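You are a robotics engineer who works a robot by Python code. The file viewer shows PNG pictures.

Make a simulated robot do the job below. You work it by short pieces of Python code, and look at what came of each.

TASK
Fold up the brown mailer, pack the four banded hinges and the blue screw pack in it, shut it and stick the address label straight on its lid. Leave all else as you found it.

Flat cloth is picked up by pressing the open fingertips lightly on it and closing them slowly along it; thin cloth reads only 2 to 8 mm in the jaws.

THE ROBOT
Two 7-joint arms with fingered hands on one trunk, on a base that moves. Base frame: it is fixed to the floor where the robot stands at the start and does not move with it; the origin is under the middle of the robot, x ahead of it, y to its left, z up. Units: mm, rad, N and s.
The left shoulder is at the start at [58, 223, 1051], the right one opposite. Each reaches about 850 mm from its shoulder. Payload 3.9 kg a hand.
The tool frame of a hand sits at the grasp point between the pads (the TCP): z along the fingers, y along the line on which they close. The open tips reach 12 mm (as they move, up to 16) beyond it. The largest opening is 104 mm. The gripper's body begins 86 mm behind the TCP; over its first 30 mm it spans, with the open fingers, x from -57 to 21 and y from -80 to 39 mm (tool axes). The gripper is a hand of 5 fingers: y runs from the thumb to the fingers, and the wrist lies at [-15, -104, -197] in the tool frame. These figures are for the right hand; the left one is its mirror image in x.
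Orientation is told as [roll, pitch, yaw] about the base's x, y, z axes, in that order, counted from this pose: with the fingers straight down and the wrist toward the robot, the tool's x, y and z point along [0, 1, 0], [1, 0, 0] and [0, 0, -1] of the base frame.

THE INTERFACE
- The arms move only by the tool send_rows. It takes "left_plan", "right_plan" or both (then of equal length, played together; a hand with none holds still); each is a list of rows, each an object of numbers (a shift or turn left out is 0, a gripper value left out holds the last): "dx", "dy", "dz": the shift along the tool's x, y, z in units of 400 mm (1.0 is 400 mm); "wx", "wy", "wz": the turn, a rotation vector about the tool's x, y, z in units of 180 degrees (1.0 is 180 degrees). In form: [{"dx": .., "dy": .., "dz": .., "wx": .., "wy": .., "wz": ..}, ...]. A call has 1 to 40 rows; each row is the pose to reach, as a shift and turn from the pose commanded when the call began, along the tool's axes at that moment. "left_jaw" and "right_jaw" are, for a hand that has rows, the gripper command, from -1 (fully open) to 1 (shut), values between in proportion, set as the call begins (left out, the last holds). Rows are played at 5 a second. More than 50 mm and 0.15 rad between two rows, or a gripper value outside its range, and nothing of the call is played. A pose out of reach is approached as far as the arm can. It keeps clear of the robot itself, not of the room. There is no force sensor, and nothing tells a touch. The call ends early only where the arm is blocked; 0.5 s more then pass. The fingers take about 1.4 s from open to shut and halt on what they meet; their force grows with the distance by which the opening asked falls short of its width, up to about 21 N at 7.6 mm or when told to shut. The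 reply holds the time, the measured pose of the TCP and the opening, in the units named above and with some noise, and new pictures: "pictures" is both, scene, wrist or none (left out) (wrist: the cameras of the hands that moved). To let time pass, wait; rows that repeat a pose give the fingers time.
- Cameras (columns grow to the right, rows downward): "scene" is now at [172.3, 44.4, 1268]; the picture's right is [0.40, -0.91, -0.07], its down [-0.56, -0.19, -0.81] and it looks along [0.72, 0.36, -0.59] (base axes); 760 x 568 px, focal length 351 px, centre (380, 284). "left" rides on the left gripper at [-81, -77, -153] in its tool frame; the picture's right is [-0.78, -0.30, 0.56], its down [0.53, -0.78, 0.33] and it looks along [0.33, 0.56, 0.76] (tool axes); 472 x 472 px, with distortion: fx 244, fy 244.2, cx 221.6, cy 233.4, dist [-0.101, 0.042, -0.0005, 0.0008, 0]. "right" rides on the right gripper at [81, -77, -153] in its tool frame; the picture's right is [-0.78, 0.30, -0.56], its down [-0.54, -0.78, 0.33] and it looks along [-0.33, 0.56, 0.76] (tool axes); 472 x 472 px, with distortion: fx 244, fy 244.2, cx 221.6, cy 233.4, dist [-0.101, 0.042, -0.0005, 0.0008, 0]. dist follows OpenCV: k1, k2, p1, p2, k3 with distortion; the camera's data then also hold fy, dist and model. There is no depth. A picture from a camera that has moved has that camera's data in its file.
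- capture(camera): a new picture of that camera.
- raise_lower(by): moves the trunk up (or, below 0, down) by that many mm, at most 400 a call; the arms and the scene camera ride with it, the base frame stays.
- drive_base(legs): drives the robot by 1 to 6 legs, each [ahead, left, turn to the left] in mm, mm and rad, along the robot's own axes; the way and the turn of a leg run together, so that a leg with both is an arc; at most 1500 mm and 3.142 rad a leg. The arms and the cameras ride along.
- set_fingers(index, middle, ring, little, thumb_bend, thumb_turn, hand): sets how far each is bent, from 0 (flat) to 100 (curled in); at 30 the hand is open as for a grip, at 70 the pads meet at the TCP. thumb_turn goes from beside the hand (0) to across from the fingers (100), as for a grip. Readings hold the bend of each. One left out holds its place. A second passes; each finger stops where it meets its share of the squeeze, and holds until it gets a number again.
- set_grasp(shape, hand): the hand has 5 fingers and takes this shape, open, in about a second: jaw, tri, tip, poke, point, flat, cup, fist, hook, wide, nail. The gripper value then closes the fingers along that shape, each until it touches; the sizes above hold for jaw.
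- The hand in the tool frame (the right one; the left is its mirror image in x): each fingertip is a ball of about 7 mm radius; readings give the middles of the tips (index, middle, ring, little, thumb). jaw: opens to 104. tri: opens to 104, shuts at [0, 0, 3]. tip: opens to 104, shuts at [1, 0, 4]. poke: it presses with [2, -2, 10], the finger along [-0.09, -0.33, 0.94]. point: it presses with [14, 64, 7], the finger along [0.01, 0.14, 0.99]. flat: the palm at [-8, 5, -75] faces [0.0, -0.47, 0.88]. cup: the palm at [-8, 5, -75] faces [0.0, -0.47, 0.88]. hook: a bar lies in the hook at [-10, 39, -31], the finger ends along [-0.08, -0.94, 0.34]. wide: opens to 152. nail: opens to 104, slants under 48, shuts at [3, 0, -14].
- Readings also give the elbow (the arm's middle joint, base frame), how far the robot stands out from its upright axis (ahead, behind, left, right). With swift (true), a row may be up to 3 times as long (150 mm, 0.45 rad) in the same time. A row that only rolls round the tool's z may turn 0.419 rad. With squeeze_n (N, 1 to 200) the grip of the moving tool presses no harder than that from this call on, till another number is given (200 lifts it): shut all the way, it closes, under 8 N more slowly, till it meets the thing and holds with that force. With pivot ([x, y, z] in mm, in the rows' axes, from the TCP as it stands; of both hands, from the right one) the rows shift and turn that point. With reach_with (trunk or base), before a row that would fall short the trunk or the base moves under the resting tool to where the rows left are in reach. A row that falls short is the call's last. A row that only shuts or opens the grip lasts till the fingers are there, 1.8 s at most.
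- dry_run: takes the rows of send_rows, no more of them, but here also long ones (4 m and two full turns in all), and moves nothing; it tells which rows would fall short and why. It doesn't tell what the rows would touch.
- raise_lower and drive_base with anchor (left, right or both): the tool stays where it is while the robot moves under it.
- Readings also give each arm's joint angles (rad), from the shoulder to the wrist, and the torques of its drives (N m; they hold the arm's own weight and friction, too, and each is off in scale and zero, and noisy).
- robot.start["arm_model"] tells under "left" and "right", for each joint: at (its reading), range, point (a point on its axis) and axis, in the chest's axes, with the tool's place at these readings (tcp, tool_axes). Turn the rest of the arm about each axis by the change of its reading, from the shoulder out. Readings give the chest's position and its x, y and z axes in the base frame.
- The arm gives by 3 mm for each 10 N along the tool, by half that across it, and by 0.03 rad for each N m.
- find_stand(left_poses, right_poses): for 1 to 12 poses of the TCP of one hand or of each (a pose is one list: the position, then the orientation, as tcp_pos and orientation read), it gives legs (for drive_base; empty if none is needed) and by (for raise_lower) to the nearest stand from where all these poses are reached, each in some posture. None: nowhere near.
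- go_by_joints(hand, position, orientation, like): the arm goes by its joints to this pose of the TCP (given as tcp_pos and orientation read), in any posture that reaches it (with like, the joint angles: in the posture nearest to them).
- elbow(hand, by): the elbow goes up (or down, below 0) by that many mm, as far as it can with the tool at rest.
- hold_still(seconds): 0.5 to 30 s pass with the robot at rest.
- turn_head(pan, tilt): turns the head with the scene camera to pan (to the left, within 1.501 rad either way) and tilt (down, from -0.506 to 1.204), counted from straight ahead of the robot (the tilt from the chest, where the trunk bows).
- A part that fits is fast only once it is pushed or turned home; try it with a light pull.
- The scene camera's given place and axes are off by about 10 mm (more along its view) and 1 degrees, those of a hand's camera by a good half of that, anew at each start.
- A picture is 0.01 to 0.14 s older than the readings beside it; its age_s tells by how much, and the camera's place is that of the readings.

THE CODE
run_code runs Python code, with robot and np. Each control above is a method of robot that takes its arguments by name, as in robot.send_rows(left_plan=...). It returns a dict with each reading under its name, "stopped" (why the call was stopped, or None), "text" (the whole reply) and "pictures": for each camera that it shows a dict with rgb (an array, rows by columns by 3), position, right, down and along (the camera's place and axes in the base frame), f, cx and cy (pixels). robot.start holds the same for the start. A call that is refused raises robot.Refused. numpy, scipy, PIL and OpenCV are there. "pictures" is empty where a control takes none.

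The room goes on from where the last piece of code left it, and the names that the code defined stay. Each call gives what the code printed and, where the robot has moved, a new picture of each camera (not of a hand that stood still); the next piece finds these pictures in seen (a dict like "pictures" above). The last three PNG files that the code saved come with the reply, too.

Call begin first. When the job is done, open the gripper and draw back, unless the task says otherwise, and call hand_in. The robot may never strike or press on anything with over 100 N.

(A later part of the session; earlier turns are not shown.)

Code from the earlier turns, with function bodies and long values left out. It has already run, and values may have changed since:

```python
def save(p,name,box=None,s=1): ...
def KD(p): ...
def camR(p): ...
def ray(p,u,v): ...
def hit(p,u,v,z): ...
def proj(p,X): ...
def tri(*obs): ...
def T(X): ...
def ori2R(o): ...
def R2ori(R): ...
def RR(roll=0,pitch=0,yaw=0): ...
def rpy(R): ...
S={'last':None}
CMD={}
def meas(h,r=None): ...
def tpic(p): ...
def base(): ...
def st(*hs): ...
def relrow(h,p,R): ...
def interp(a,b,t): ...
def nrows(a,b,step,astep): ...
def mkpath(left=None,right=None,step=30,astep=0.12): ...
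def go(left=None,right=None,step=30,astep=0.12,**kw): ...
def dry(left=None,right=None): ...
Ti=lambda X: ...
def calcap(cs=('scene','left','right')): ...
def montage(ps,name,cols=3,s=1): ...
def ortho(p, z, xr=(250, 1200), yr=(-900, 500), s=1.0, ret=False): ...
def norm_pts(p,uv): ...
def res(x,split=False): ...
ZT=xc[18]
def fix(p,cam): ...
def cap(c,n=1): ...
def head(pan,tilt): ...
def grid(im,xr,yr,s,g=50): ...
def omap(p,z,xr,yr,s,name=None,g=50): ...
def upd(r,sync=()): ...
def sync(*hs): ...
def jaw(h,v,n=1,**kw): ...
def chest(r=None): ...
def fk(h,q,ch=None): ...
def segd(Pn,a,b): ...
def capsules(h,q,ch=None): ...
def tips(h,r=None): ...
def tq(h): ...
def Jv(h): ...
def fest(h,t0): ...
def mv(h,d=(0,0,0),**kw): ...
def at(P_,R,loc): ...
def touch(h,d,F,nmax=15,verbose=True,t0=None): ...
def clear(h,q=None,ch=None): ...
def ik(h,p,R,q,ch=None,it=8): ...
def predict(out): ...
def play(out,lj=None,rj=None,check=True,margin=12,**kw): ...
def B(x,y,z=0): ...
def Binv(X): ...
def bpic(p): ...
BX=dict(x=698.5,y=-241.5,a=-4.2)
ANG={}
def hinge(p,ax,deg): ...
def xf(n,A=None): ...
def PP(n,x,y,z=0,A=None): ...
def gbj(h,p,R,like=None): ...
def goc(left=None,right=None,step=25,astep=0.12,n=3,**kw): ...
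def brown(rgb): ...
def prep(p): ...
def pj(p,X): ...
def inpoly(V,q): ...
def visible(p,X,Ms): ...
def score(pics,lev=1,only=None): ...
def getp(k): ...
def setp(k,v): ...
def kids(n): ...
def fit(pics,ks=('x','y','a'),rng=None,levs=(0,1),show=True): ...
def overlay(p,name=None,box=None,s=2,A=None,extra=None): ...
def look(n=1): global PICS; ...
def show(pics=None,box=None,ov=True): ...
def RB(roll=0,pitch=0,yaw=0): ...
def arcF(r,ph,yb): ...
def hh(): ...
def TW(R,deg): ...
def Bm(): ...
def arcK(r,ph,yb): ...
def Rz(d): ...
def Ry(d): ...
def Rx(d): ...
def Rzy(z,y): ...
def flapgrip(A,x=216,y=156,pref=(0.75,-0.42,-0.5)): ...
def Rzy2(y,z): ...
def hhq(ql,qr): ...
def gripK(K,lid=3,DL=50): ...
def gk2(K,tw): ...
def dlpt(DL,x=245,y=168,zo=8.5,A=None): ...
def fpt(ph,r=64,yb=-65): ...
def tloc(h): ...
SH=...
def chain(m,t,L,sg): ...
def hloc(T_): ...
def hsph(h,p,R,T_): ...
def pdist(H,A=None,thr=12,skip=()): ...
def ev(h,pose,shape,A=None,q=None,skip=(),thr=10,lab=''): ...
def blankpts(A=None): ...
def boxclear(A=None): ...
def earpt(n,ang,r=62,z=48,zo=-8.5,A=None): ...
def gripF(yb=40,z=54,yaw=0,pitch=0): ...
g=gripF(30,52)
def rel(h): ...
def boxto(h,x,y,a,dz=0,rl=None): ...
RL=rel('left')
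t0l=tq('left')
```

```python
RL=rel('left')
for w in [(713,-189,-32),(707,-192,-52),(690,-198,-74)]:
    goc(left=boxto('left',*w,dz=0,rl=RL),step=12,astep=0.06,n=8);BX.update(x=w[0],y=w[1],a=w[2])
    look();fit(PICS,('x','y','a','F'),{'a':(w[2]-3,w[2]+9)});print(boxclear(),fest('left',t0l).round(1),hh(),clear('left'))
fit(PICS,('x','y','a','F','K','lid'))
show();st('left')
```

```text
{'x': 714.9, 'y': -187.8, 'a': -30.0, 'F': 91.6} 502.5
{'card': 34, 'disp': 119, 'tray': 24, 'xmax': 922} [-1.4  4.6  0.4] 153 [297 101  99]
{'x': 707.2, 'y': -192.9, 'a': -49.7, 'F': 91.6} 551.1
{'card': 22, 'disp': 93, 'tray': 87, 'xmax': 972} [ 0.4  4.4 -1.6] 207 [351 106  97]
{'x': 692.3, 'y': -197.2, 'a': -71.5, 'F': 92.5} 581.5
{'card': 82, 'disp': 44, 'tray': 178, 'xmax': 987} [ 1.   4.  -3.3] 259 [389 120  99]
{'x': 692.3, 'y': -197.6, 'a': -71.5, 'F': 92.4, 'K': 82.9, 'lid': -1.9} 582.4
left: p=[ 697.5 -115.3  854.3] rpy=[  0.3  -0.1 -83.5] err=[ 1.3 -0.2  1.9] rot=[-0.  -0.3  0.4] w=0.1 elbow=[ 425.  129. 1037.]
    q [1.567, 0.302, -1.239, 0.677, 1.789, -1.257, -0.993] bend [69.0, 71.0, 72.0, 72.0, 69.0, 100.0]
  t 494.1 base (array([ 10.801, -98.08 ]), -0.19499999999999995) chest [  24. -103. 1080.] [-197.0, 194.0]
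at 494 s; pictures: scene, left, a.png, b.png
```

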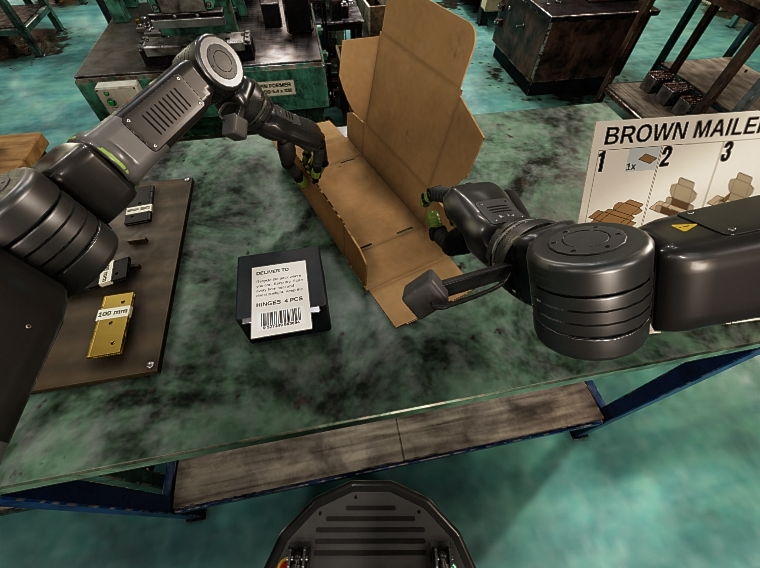

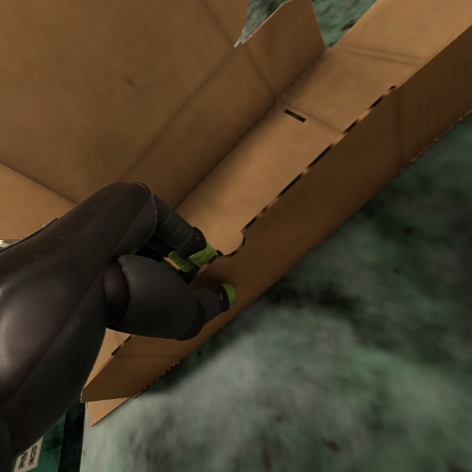

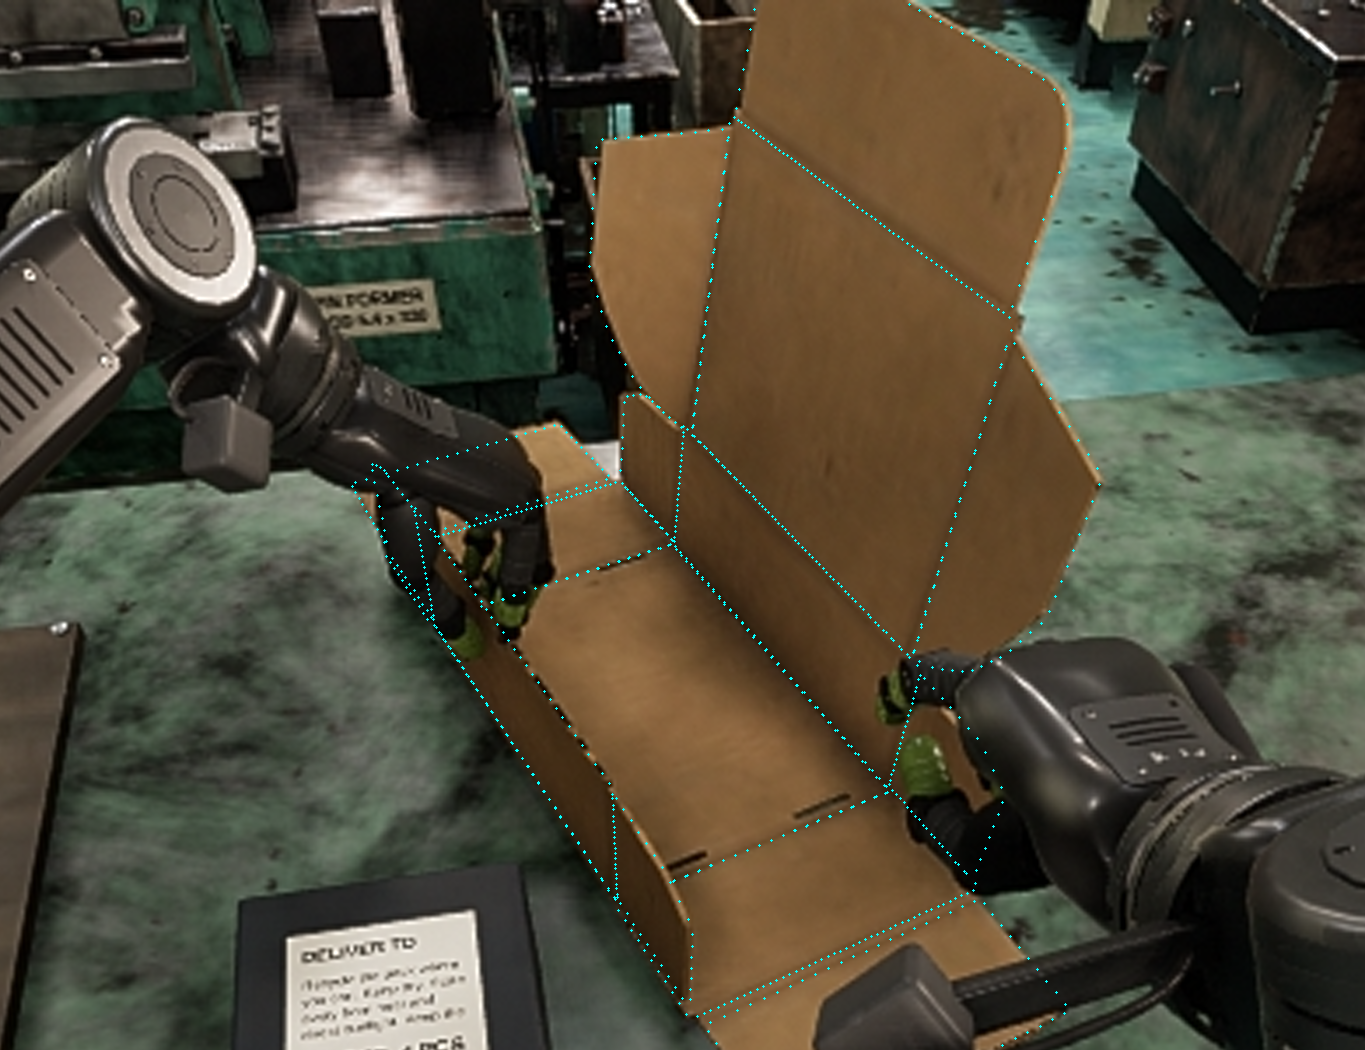

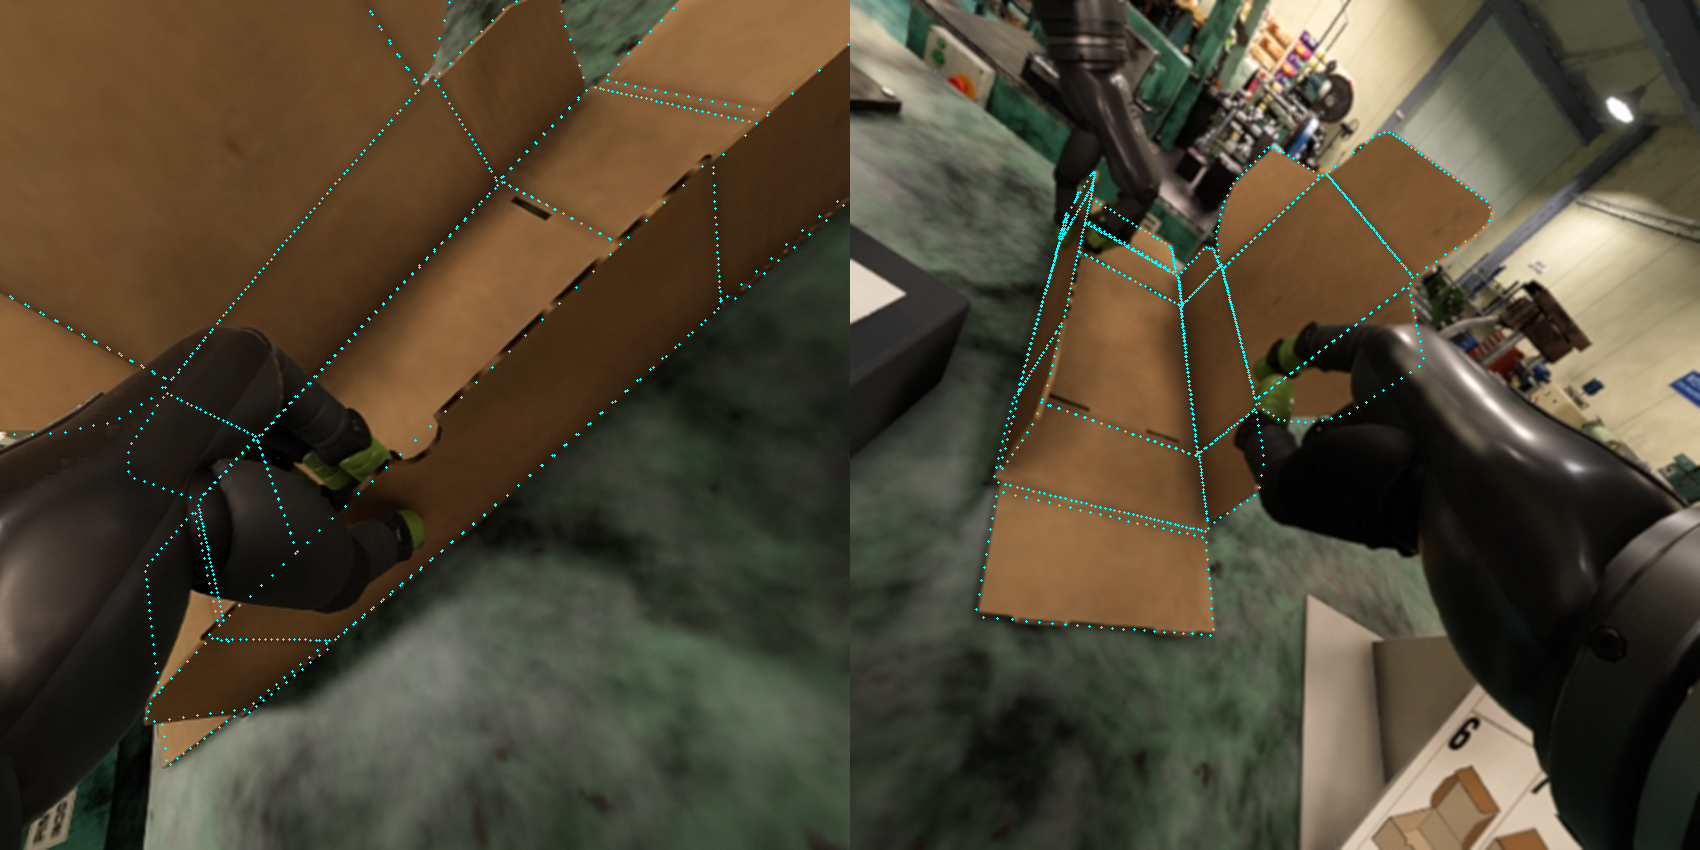

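```python
t0l=touch('left',(0,0,-2),9,6)
look();fit(PICS,('x','y','a','F','K','lid'))
ql=S['last']['left_joint angles'];q=None;PR=SH['point'][0]
for ang,yw in ((-15,70),(45,72),(90,76),(135,85)):
    q=ev('right',at(earpt('eFR',ang,64,50),RB(0,-18,yw),PR),'point',dict(ANG,eFR=max(ang,0)),q,(10,),lab='eFR%d'%ang)
for ang,yw in ((-15,66),(0,66),(45,66),(90,66),(135,66)):
    q=ev('right',at(earpt('eKR',ang,66,48),RB(0,-22,yw),PR),'point',dict(ANG,eFR=90,eKR=max(ang,0)),q,(10,),lab='eKR%d'%ang)
```

```text
[ 696.232 -115.15   850.415] [847.  848.2 852.5 865.  849.7] [-0.5  0.1  2.4]
  [ 696.232 -115.15   848.415] [846.9 848.2 852.5 865.1 850.2] [0.8 0.  5.5]
  [ 696.232 -115.15   846.415] [846.7 848.  852.3 864.9 850. ] [0.6 0.1 7.7]
  [ 696.232 -115.15   844.415] [846.5 847.8 852.1 864.7 849.1] [ 0.1  0.3 10. ]
{'x': 690.7, 'y': -198.3, 'a': -71.9, 'F': 92.3, 'K': 83.8, 'lid': -2.3} 581.6
eFR-15 right [ 425. -168.  831.] e0.002 [ 1.8  0.2 -2.   2.3  0.5 -1.6  2.1] [87 30 71] {'disp': (25, 4)}
eFR45 right [ 453. -228.  828.] e0.000 [ 1.9  0.5 -2.1  2.3  0.4 -1.4  2. ] [92 58 69] {'eFR': (1, 0)}
eFR90 right [ 503. -243.  827.] e0.000 [ 1.9  0.5 -2.1  2.1  0.4 -1.1  1.8] [86 56 67] {'eFR': (1, 0)}
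eFR135 right [ 548. -225.  828.] e0.000 [ 1.9  0.5 -2.1  1.9  0.4 -0.8  1.7] [63 58 68] {'eFR': (1, 0)}
eKR-15 right [ 491. -370.  821.] e0.000 [ 1.9  0.9 -2.2  2.2  0.2 -1.1  1.9] [ 26 137  59] {}
eKR0 right [ 482. -355.  823.] e0.002 [ 1.9  0.8 -2.2  2.2  0.2 -1.1  1.9] [ 39 125  61] {'eKR': (-3, 0)}
eKR45 right [ 479. -305.  828.] e0.000 [ 1.9  0.7 -2.1  2.3  0.3 -1.3  1.9] [89 82 66] {'eKR': (1, 0)}
eKR90 right [ 513. -267.  831.] e0.000 [ 1.8  0.5 -2.1  2.1  0.3 -1.3  1.9] [78 54 69] {'eKR': (2, 0)}
eKR135 right [ 564. -265.  829.] e0.000 [ 1.8  0.5 -2.1  1.9  0.4 -1.2  1.9] [58 51 67] {'eFR': (6, 4), 'eKR': (2, 0)}
at 497 s; pictures: scene
```

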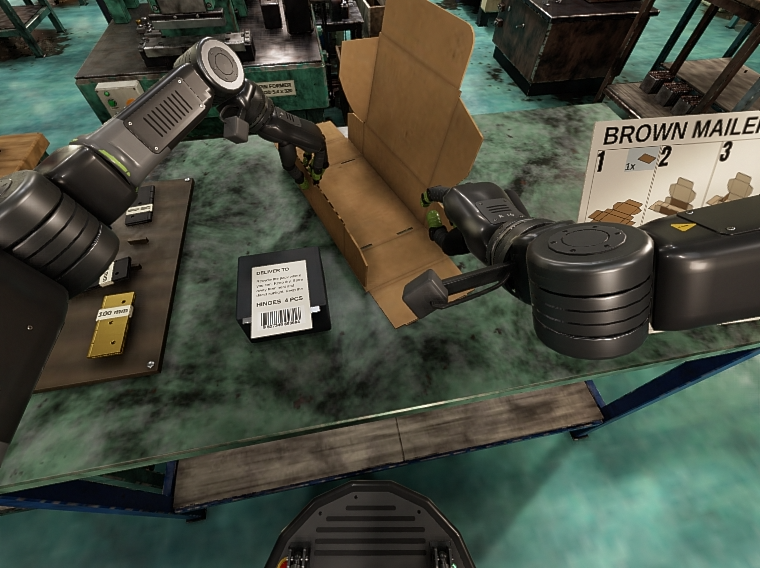

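```python
Re=RB(0,-16,80)
def ep(n,ang,R,r=64,z=50): return at(earpt(n,ang,r,z),R,PR)
s0=ep('eFR',-11,Re);ev('right',s0,'point')
goc(right=[(s0[0]+[15,-20,85],Re),(s0[0]+[0,0,45],Re),s0],n=4)
t0r=tq('right')
for ang in (10,35,60,85,105,120,135):
    go(right=ep('eFR',ang,Re),step=12);print(ang,fest('right',t0r).round(1),fest('left',t0l).round(1),clear('right'))
look();ANG['eFR']=130;fit(PICS,('x','y','a','F','eFR'),{'eFR':(90,145)});show()
```

```text
right [ 427. -183.  833.] e0.000 [ 1.9  0.4 -2.   2.3  0.4 -1.3  1.9] [95 48 74] {}
10 [-0.5  0.1  0.4] [ 3.1 -0.7  9.8] [98 70 71]
35 [-1.   1.7 -0.2] [2.1 0.6 9.4] [105  77  71]
60 [ 0.2  0.5 -1.1] [ 2.5 -0.3  8.7] [99 74 70]
85 [-1.5 -0.4 -0.4] [1.3 1.2 9.9] [85 67 68]
105 [-1.8 -1.  -0.9] [ 0.9  1.7 10.5] [76 63 68]
120 [ 0.5 -0.7 -2.2] [0.3 1.2 9.8] [72 61 71]
135 [-1.3 -1.6 -0.9] [0.4 0.8 9.7] [68 54 71]
{'x': 692.2, 'y': -198.0, 'a': -71.8, 'F': 90.9, 'eFR': 133.9} 525.6
at 506 s; pictures: scene, right, a.png, b.png
```

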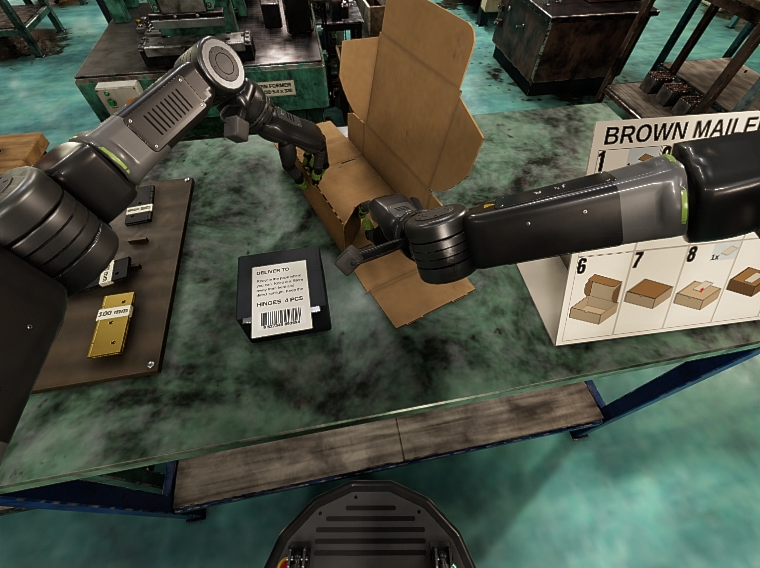

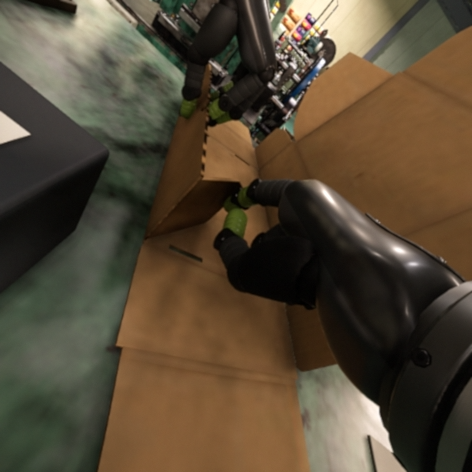

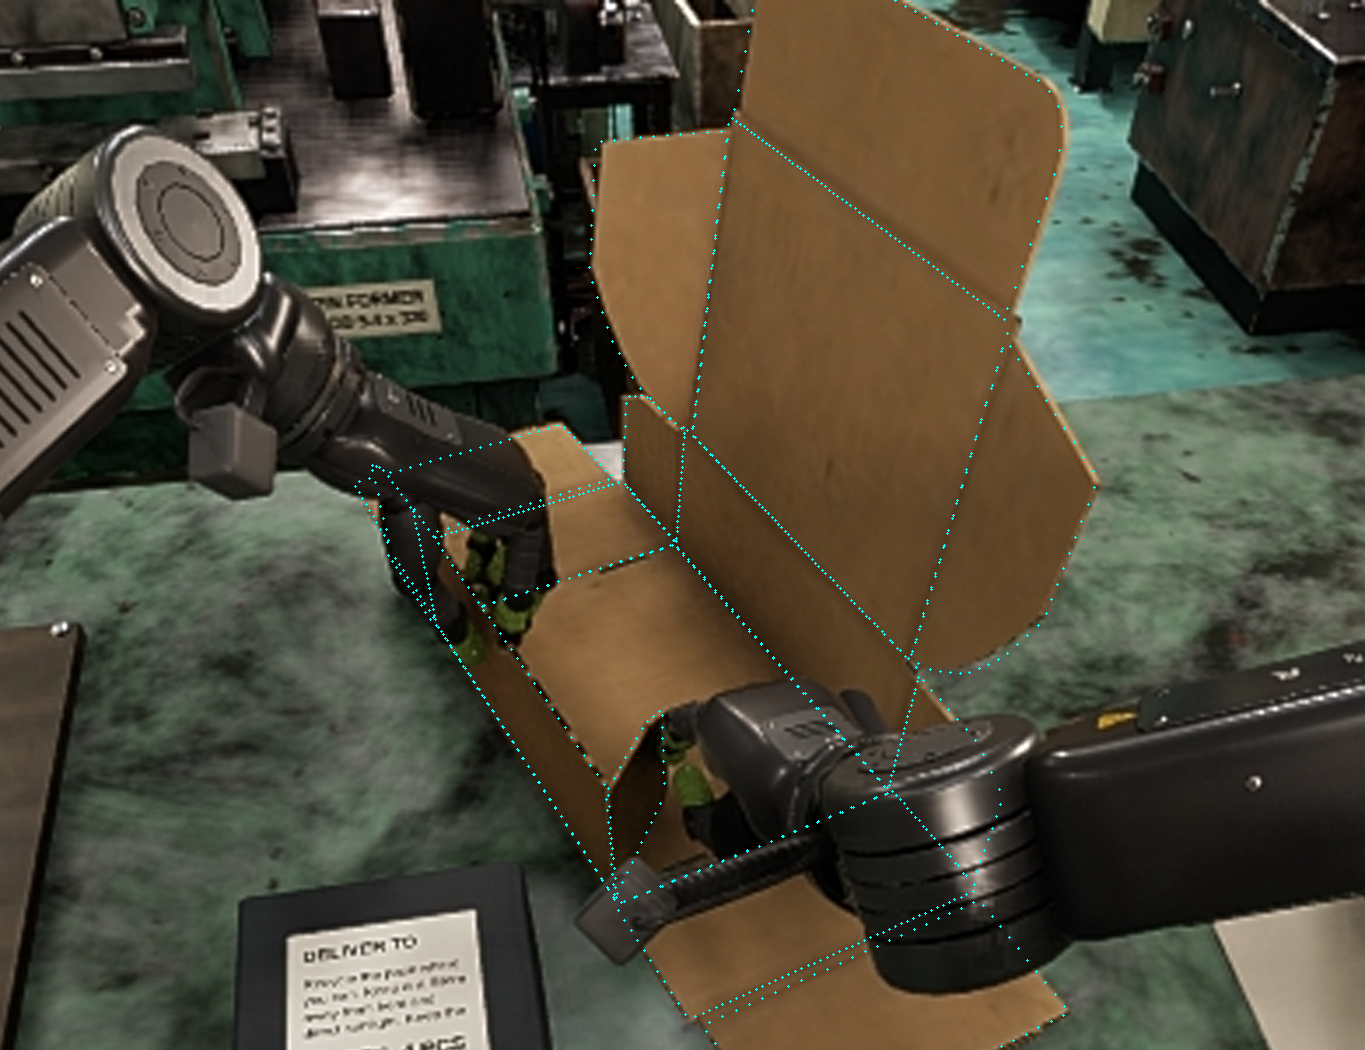

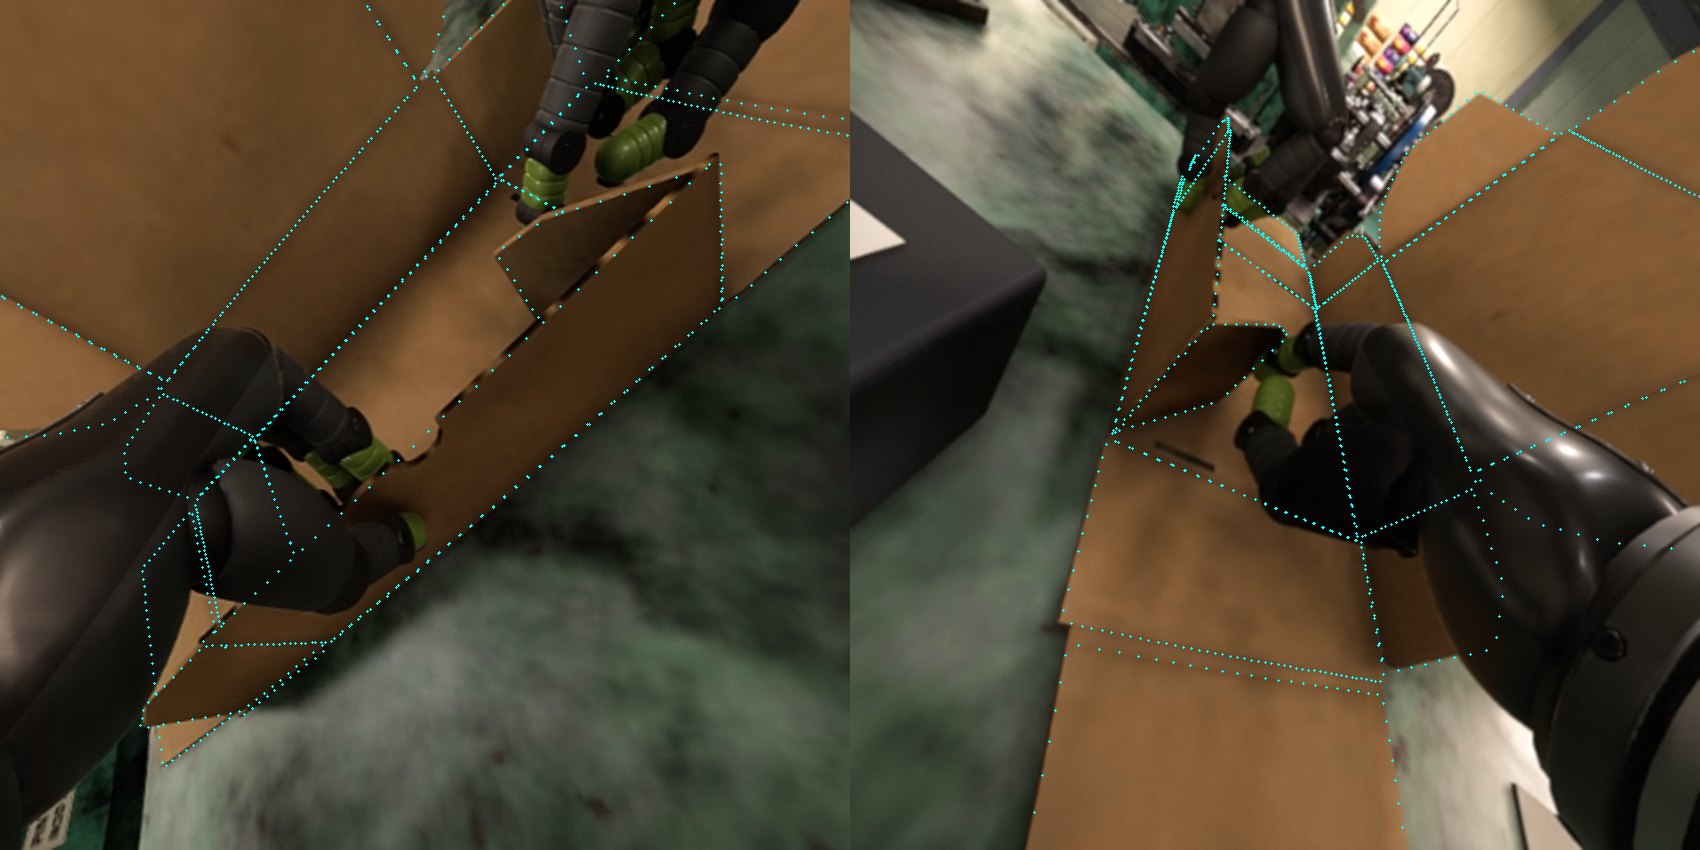

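```python
go(right=[ep('eFR',a_,Re) for a_ in (115,95,75,60)],step=12)
look();fit(PICS,('x','y','a','F','eFR'),{'eFR':(60,125)});show()
```

```text
{'x': 691.6, 'y': -198.5, 'a': -71.9, 'F': 90.4, 'eFR': 103.5} 571.1
at 509 s; pictures: scene, right, a.png, b.png
```

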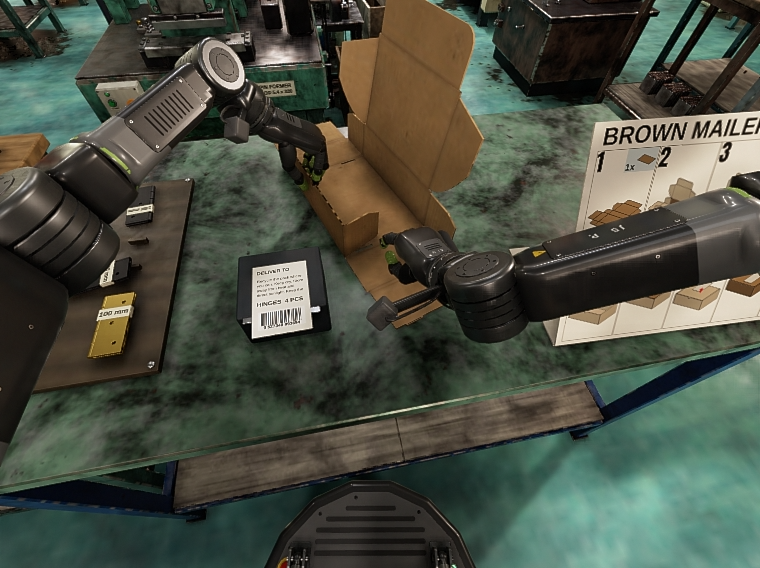

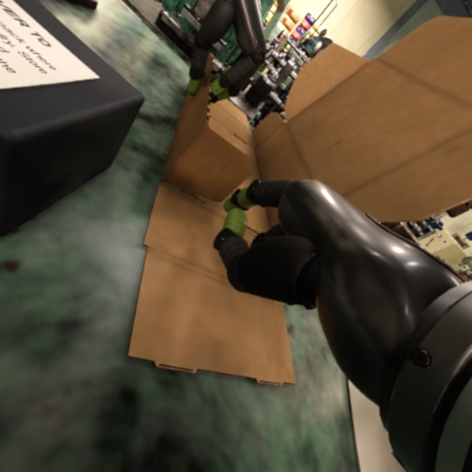

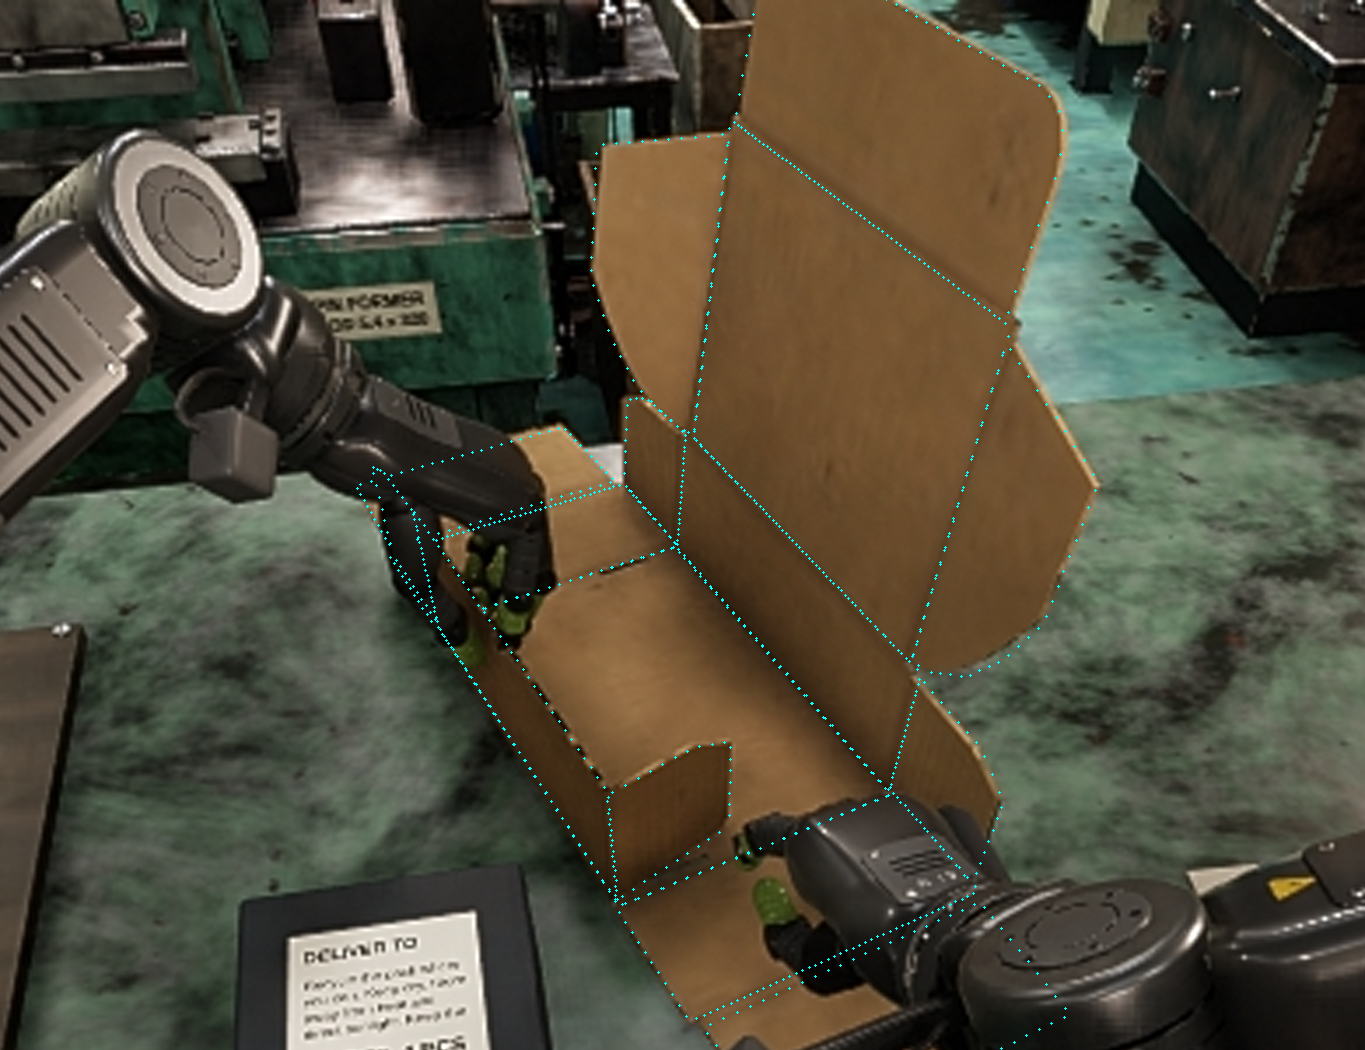

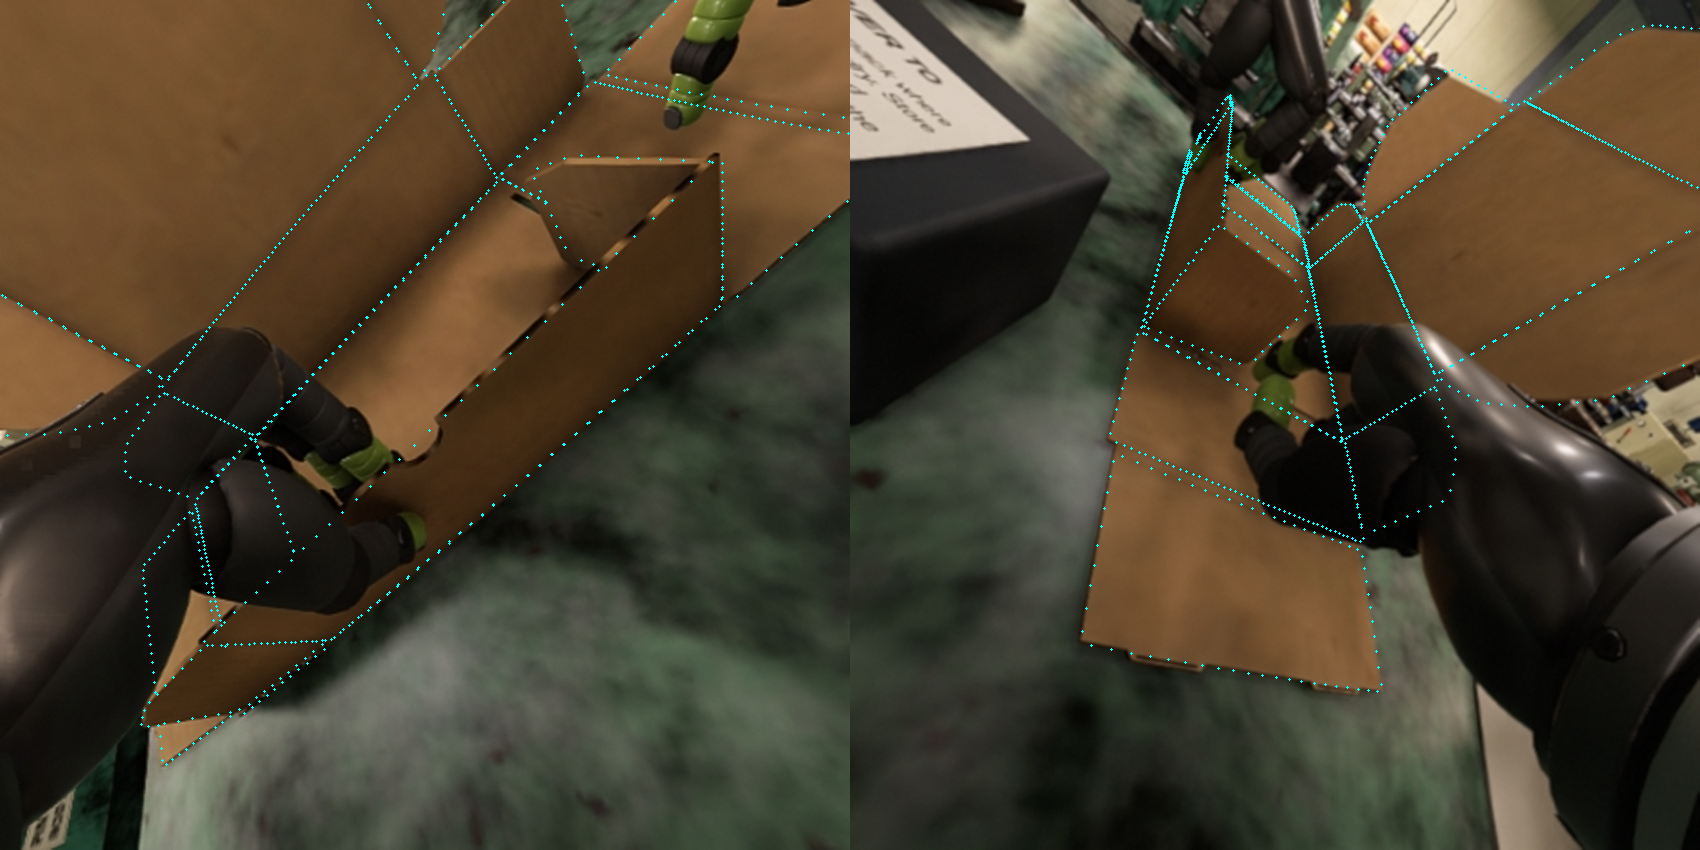

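```python
Rk=RB(0,-20,60)
s0=ep('eKR',-9,Rk,66,48)
path=[(CMD['right'][0]+[-5,0,50],None),(s0[0]+[0,25,45],Rk),(s0[0]+[0,0,42],Rk),s0]
q=None
for w in mkpath(right=path,step=30)['right']: q=ev('right',w,'point',q=q)
```

```text
right [ 469. -243.  856.] e0.000 [ 2.   0.6 -2.1  2.2  0.5 -1.1  1.8] [114  93  97] {}
 right [ 466. -243.  881.] e0.000 [ 2.1  0.6 -2.1  2.3  0.6 -1.1  1.7] [128 115 122] {}
 right [ 472. -265.  878.] e0.000 [ 2.   0.6 -2.1  2.3  0.5 -1.1  1.8] [119 114 119] {}
 right [ 477. -288.  875.] e0.000 [ 2.   0.7 -2.1  2.3  0.5 -1.2  1.8] [101 114 115] {}
 right [ 482. -311.  872.] e0.000 [ 2.   0.7 -2.1  2.3  0.5 -1.2  1.9] [ 83 117 111] {}
 right [ 487. -333.  869.] e0.000 [ 2.   0.7 -2.1  2.2  0.5 -1.3  1.9] [ 65 122 108] {}
 right [ 487. -358.  866.] e0.000 [ 2.   0.8 -2.2  2.2  0.4 -1.2  1.9] [ 41 139 104] {}
 right [ 487. -358.  845.] e0.000 [ 2.   0.8 -2.2  2.2  0.4 -1.2  1.9] [ 43 128  83] {'eKR': (8, 10)}
 right [ 487. -358.  824.] e0.000 [ 1.9  0.8 -2.2  2.2  0.3 -1.2  1.9] [ 45 118  62] {'eKR': (6, 0)}
at 509 s; pictures: none, as the robot has not moved
```

```python
goc(right=path,n=3)
t0r=tq('right')
for ang in (10,35,60):
    go(right=ep('eKR',ang,Rk,66,48),step=12);print(ang,fest('right',t0r).round(1),fest('left',t0l).round(1),clear('right'))
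look();ANG['eKR']=55;fit(PICS,('x','y','a','K','lid','eKR','eFR'),{'K':(80,98),'eKR':(20,80)});show()
```

```text
10 [ 1.4 -0.1 -1. ] [0.  1.9 9. ] [ 60 103  64]
35 [-0.7 -2.6  0.3] [0.3 1.9 9.2] [88 80 68]
60 [-1.2 -1.   0.1] [-1.   1.6  9.5] [90 61 69]
{'x': 690.1, 'y': -197.1, 'a': -72.5, 'K': 90.4, 'lid': -3.8, 'eKR': 56.3, 'eFR': 96.5} 571.7
at 515 s; pictures: scene, right, a.png, b.png
```

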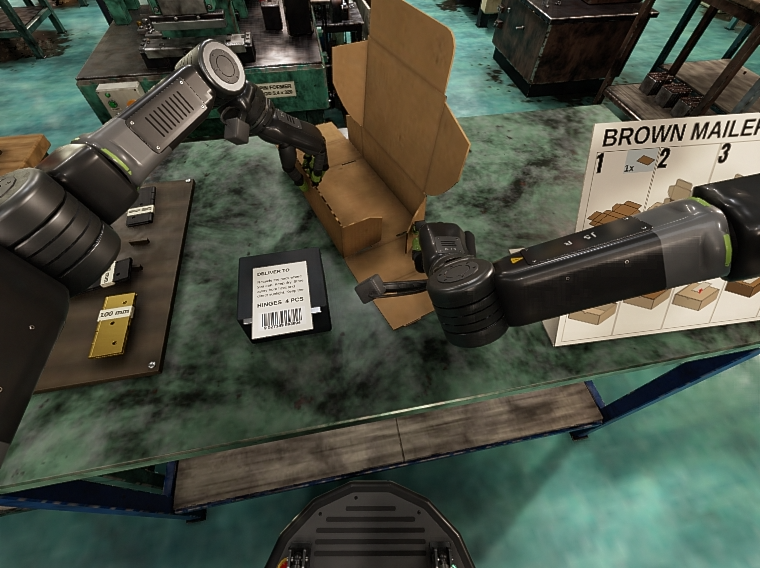

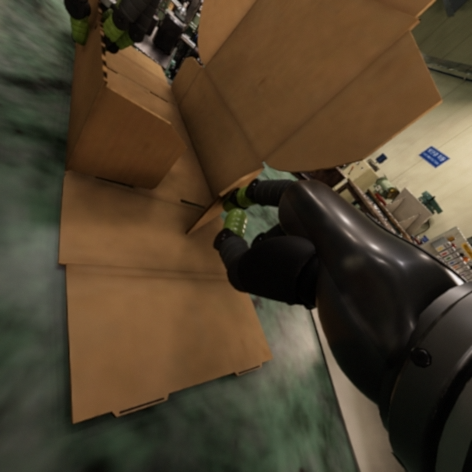

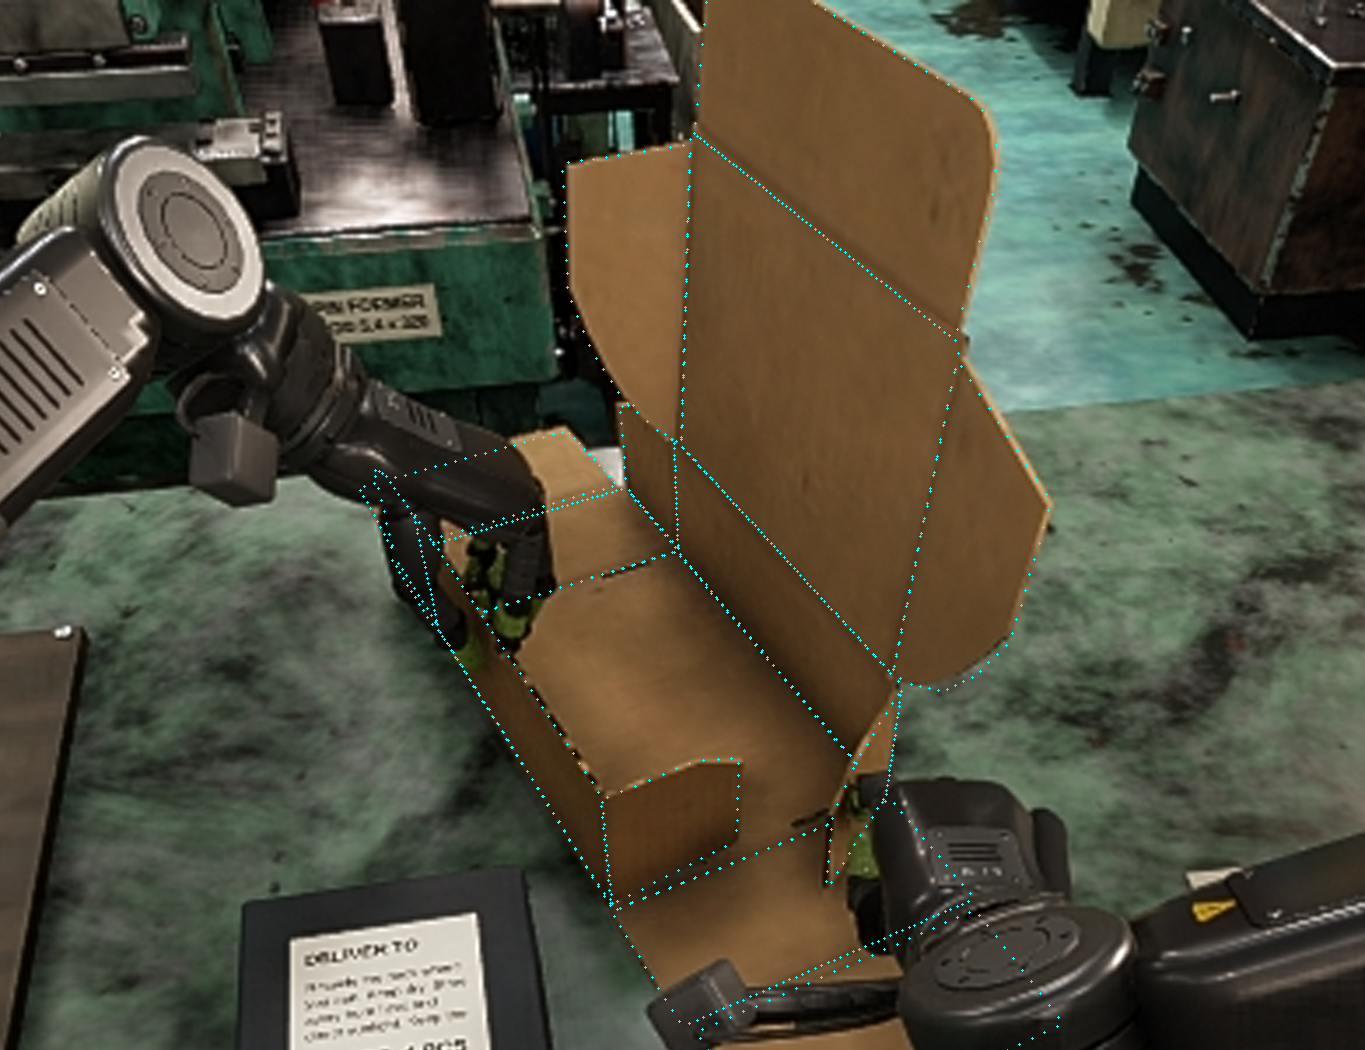

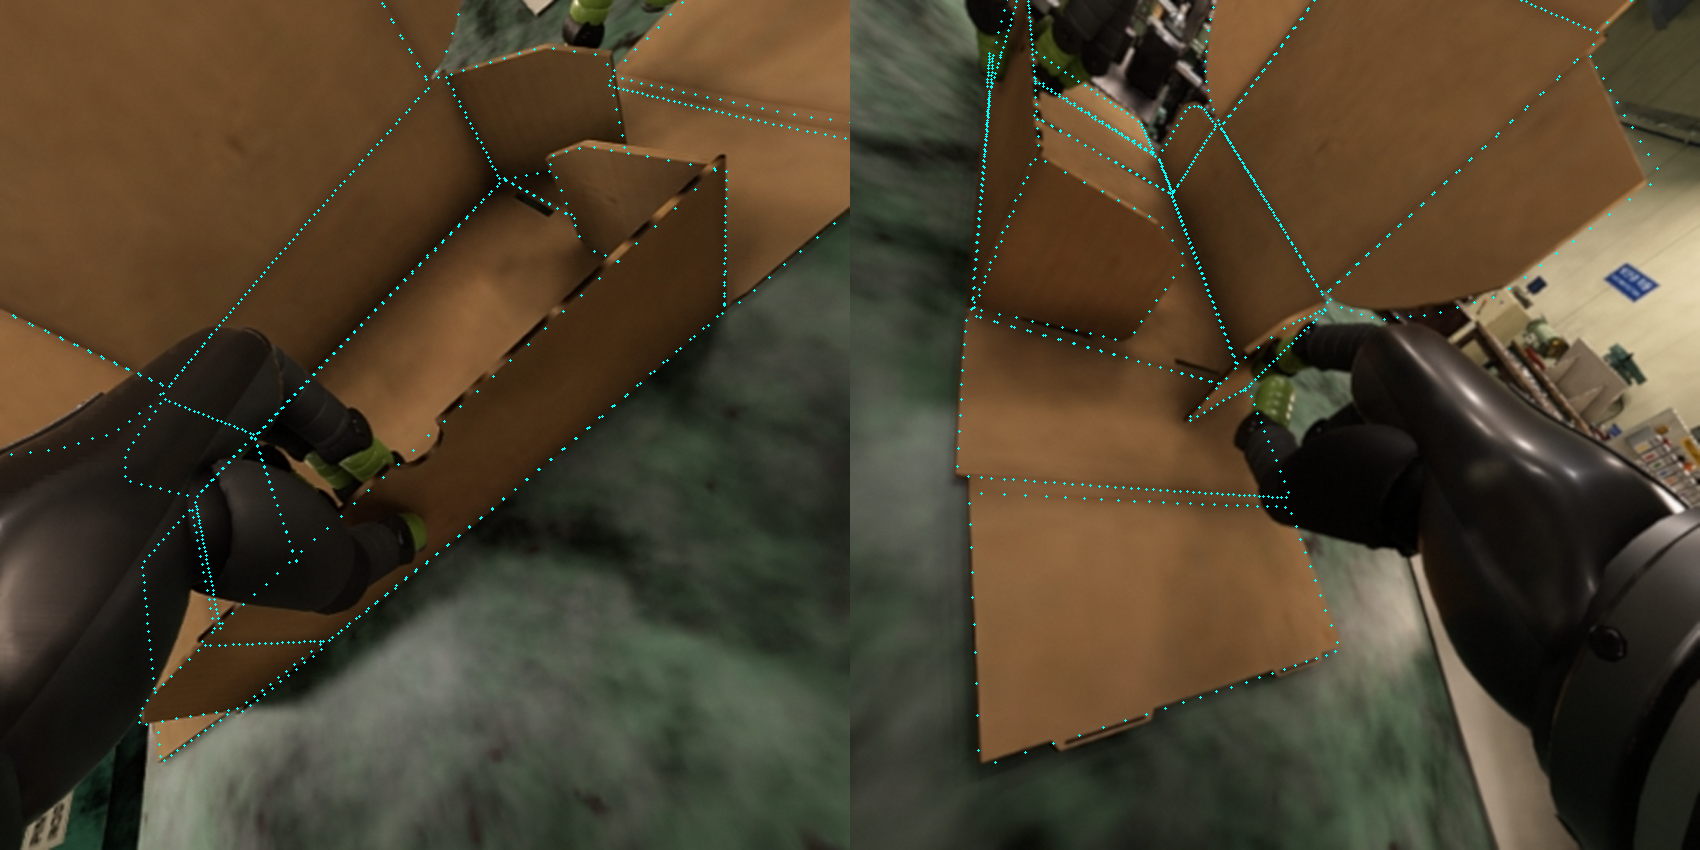

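```python
def ek(ang): return ep('eKR',ang,RB(0,-20,np.interp(ang,[60,130],[60,72])),65,48)
ev('right',ek(133),'point',dict(ANG,eKR=133),skip=(10,))
for ang in (85,105,120,134):
    go(right=ek(ang),step=12);print(ang,fest('right',t0r).round(1),fest('left',t0l).round(1),clear('right'))
look();ANG['eKR']=130;fit(PICS,('x','y','a','K','eKR','eFR'),{'eKR':(100,145)})
go(right=[ek(a_) for a_ in (115,95,75,62)],step=12)
look();fit(PICS,('x','y','a','K','eKR','eFR'),{'eKR':(70,120)})
upd(robot.hold_still(seconds=6),())
look();fit(PICS,('x','y','a','K','F','eKR','eFR'),{'eKR':(70,120)});show()
```

```text
right [ 559. -263.  825.] e0.000 [ 1.9  0.5 -2.1  1.9  0.4 -1.   1.8] [59 58 64] {'eFR': (9, 14), 'eKR': (1, 0), 'DR': (7, 5)}
85 [-0.5  0.3 -0. ] [-0.8  1.8  9.7] [75 45 63]
105 [ 0.2  0.  -2. ] [-0.8  0.7  8.6] [71 47 64]
120 [-0.3  0.1 -1.3] [-0.7  1.9  9.6] [67 52 63]
134 [-0.3  0.4 -1.7] [-0.7  1.2  9.2] [57 58 64]
{'x': 691.1, 'y': -196.8, 'a': -72.6, 'K': 88.8, 'eKR': 133.7, 'eFR': 96.0} 527.9
{'x': 690.7, 'y': -197.8, 'a': -72.4, 'K': 86.2, 'eKR': 90.2, 'eFR': 95.7} 587.1
{'x': 690.8, 'y': -198.3, 'a': -72.5, 'K': 86.3, 'F': 89.8, 'eKR': 90.7, 'eFR': 95.9} 589.9
at 528 s; pictures: scene, right, a.png, b.png
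```

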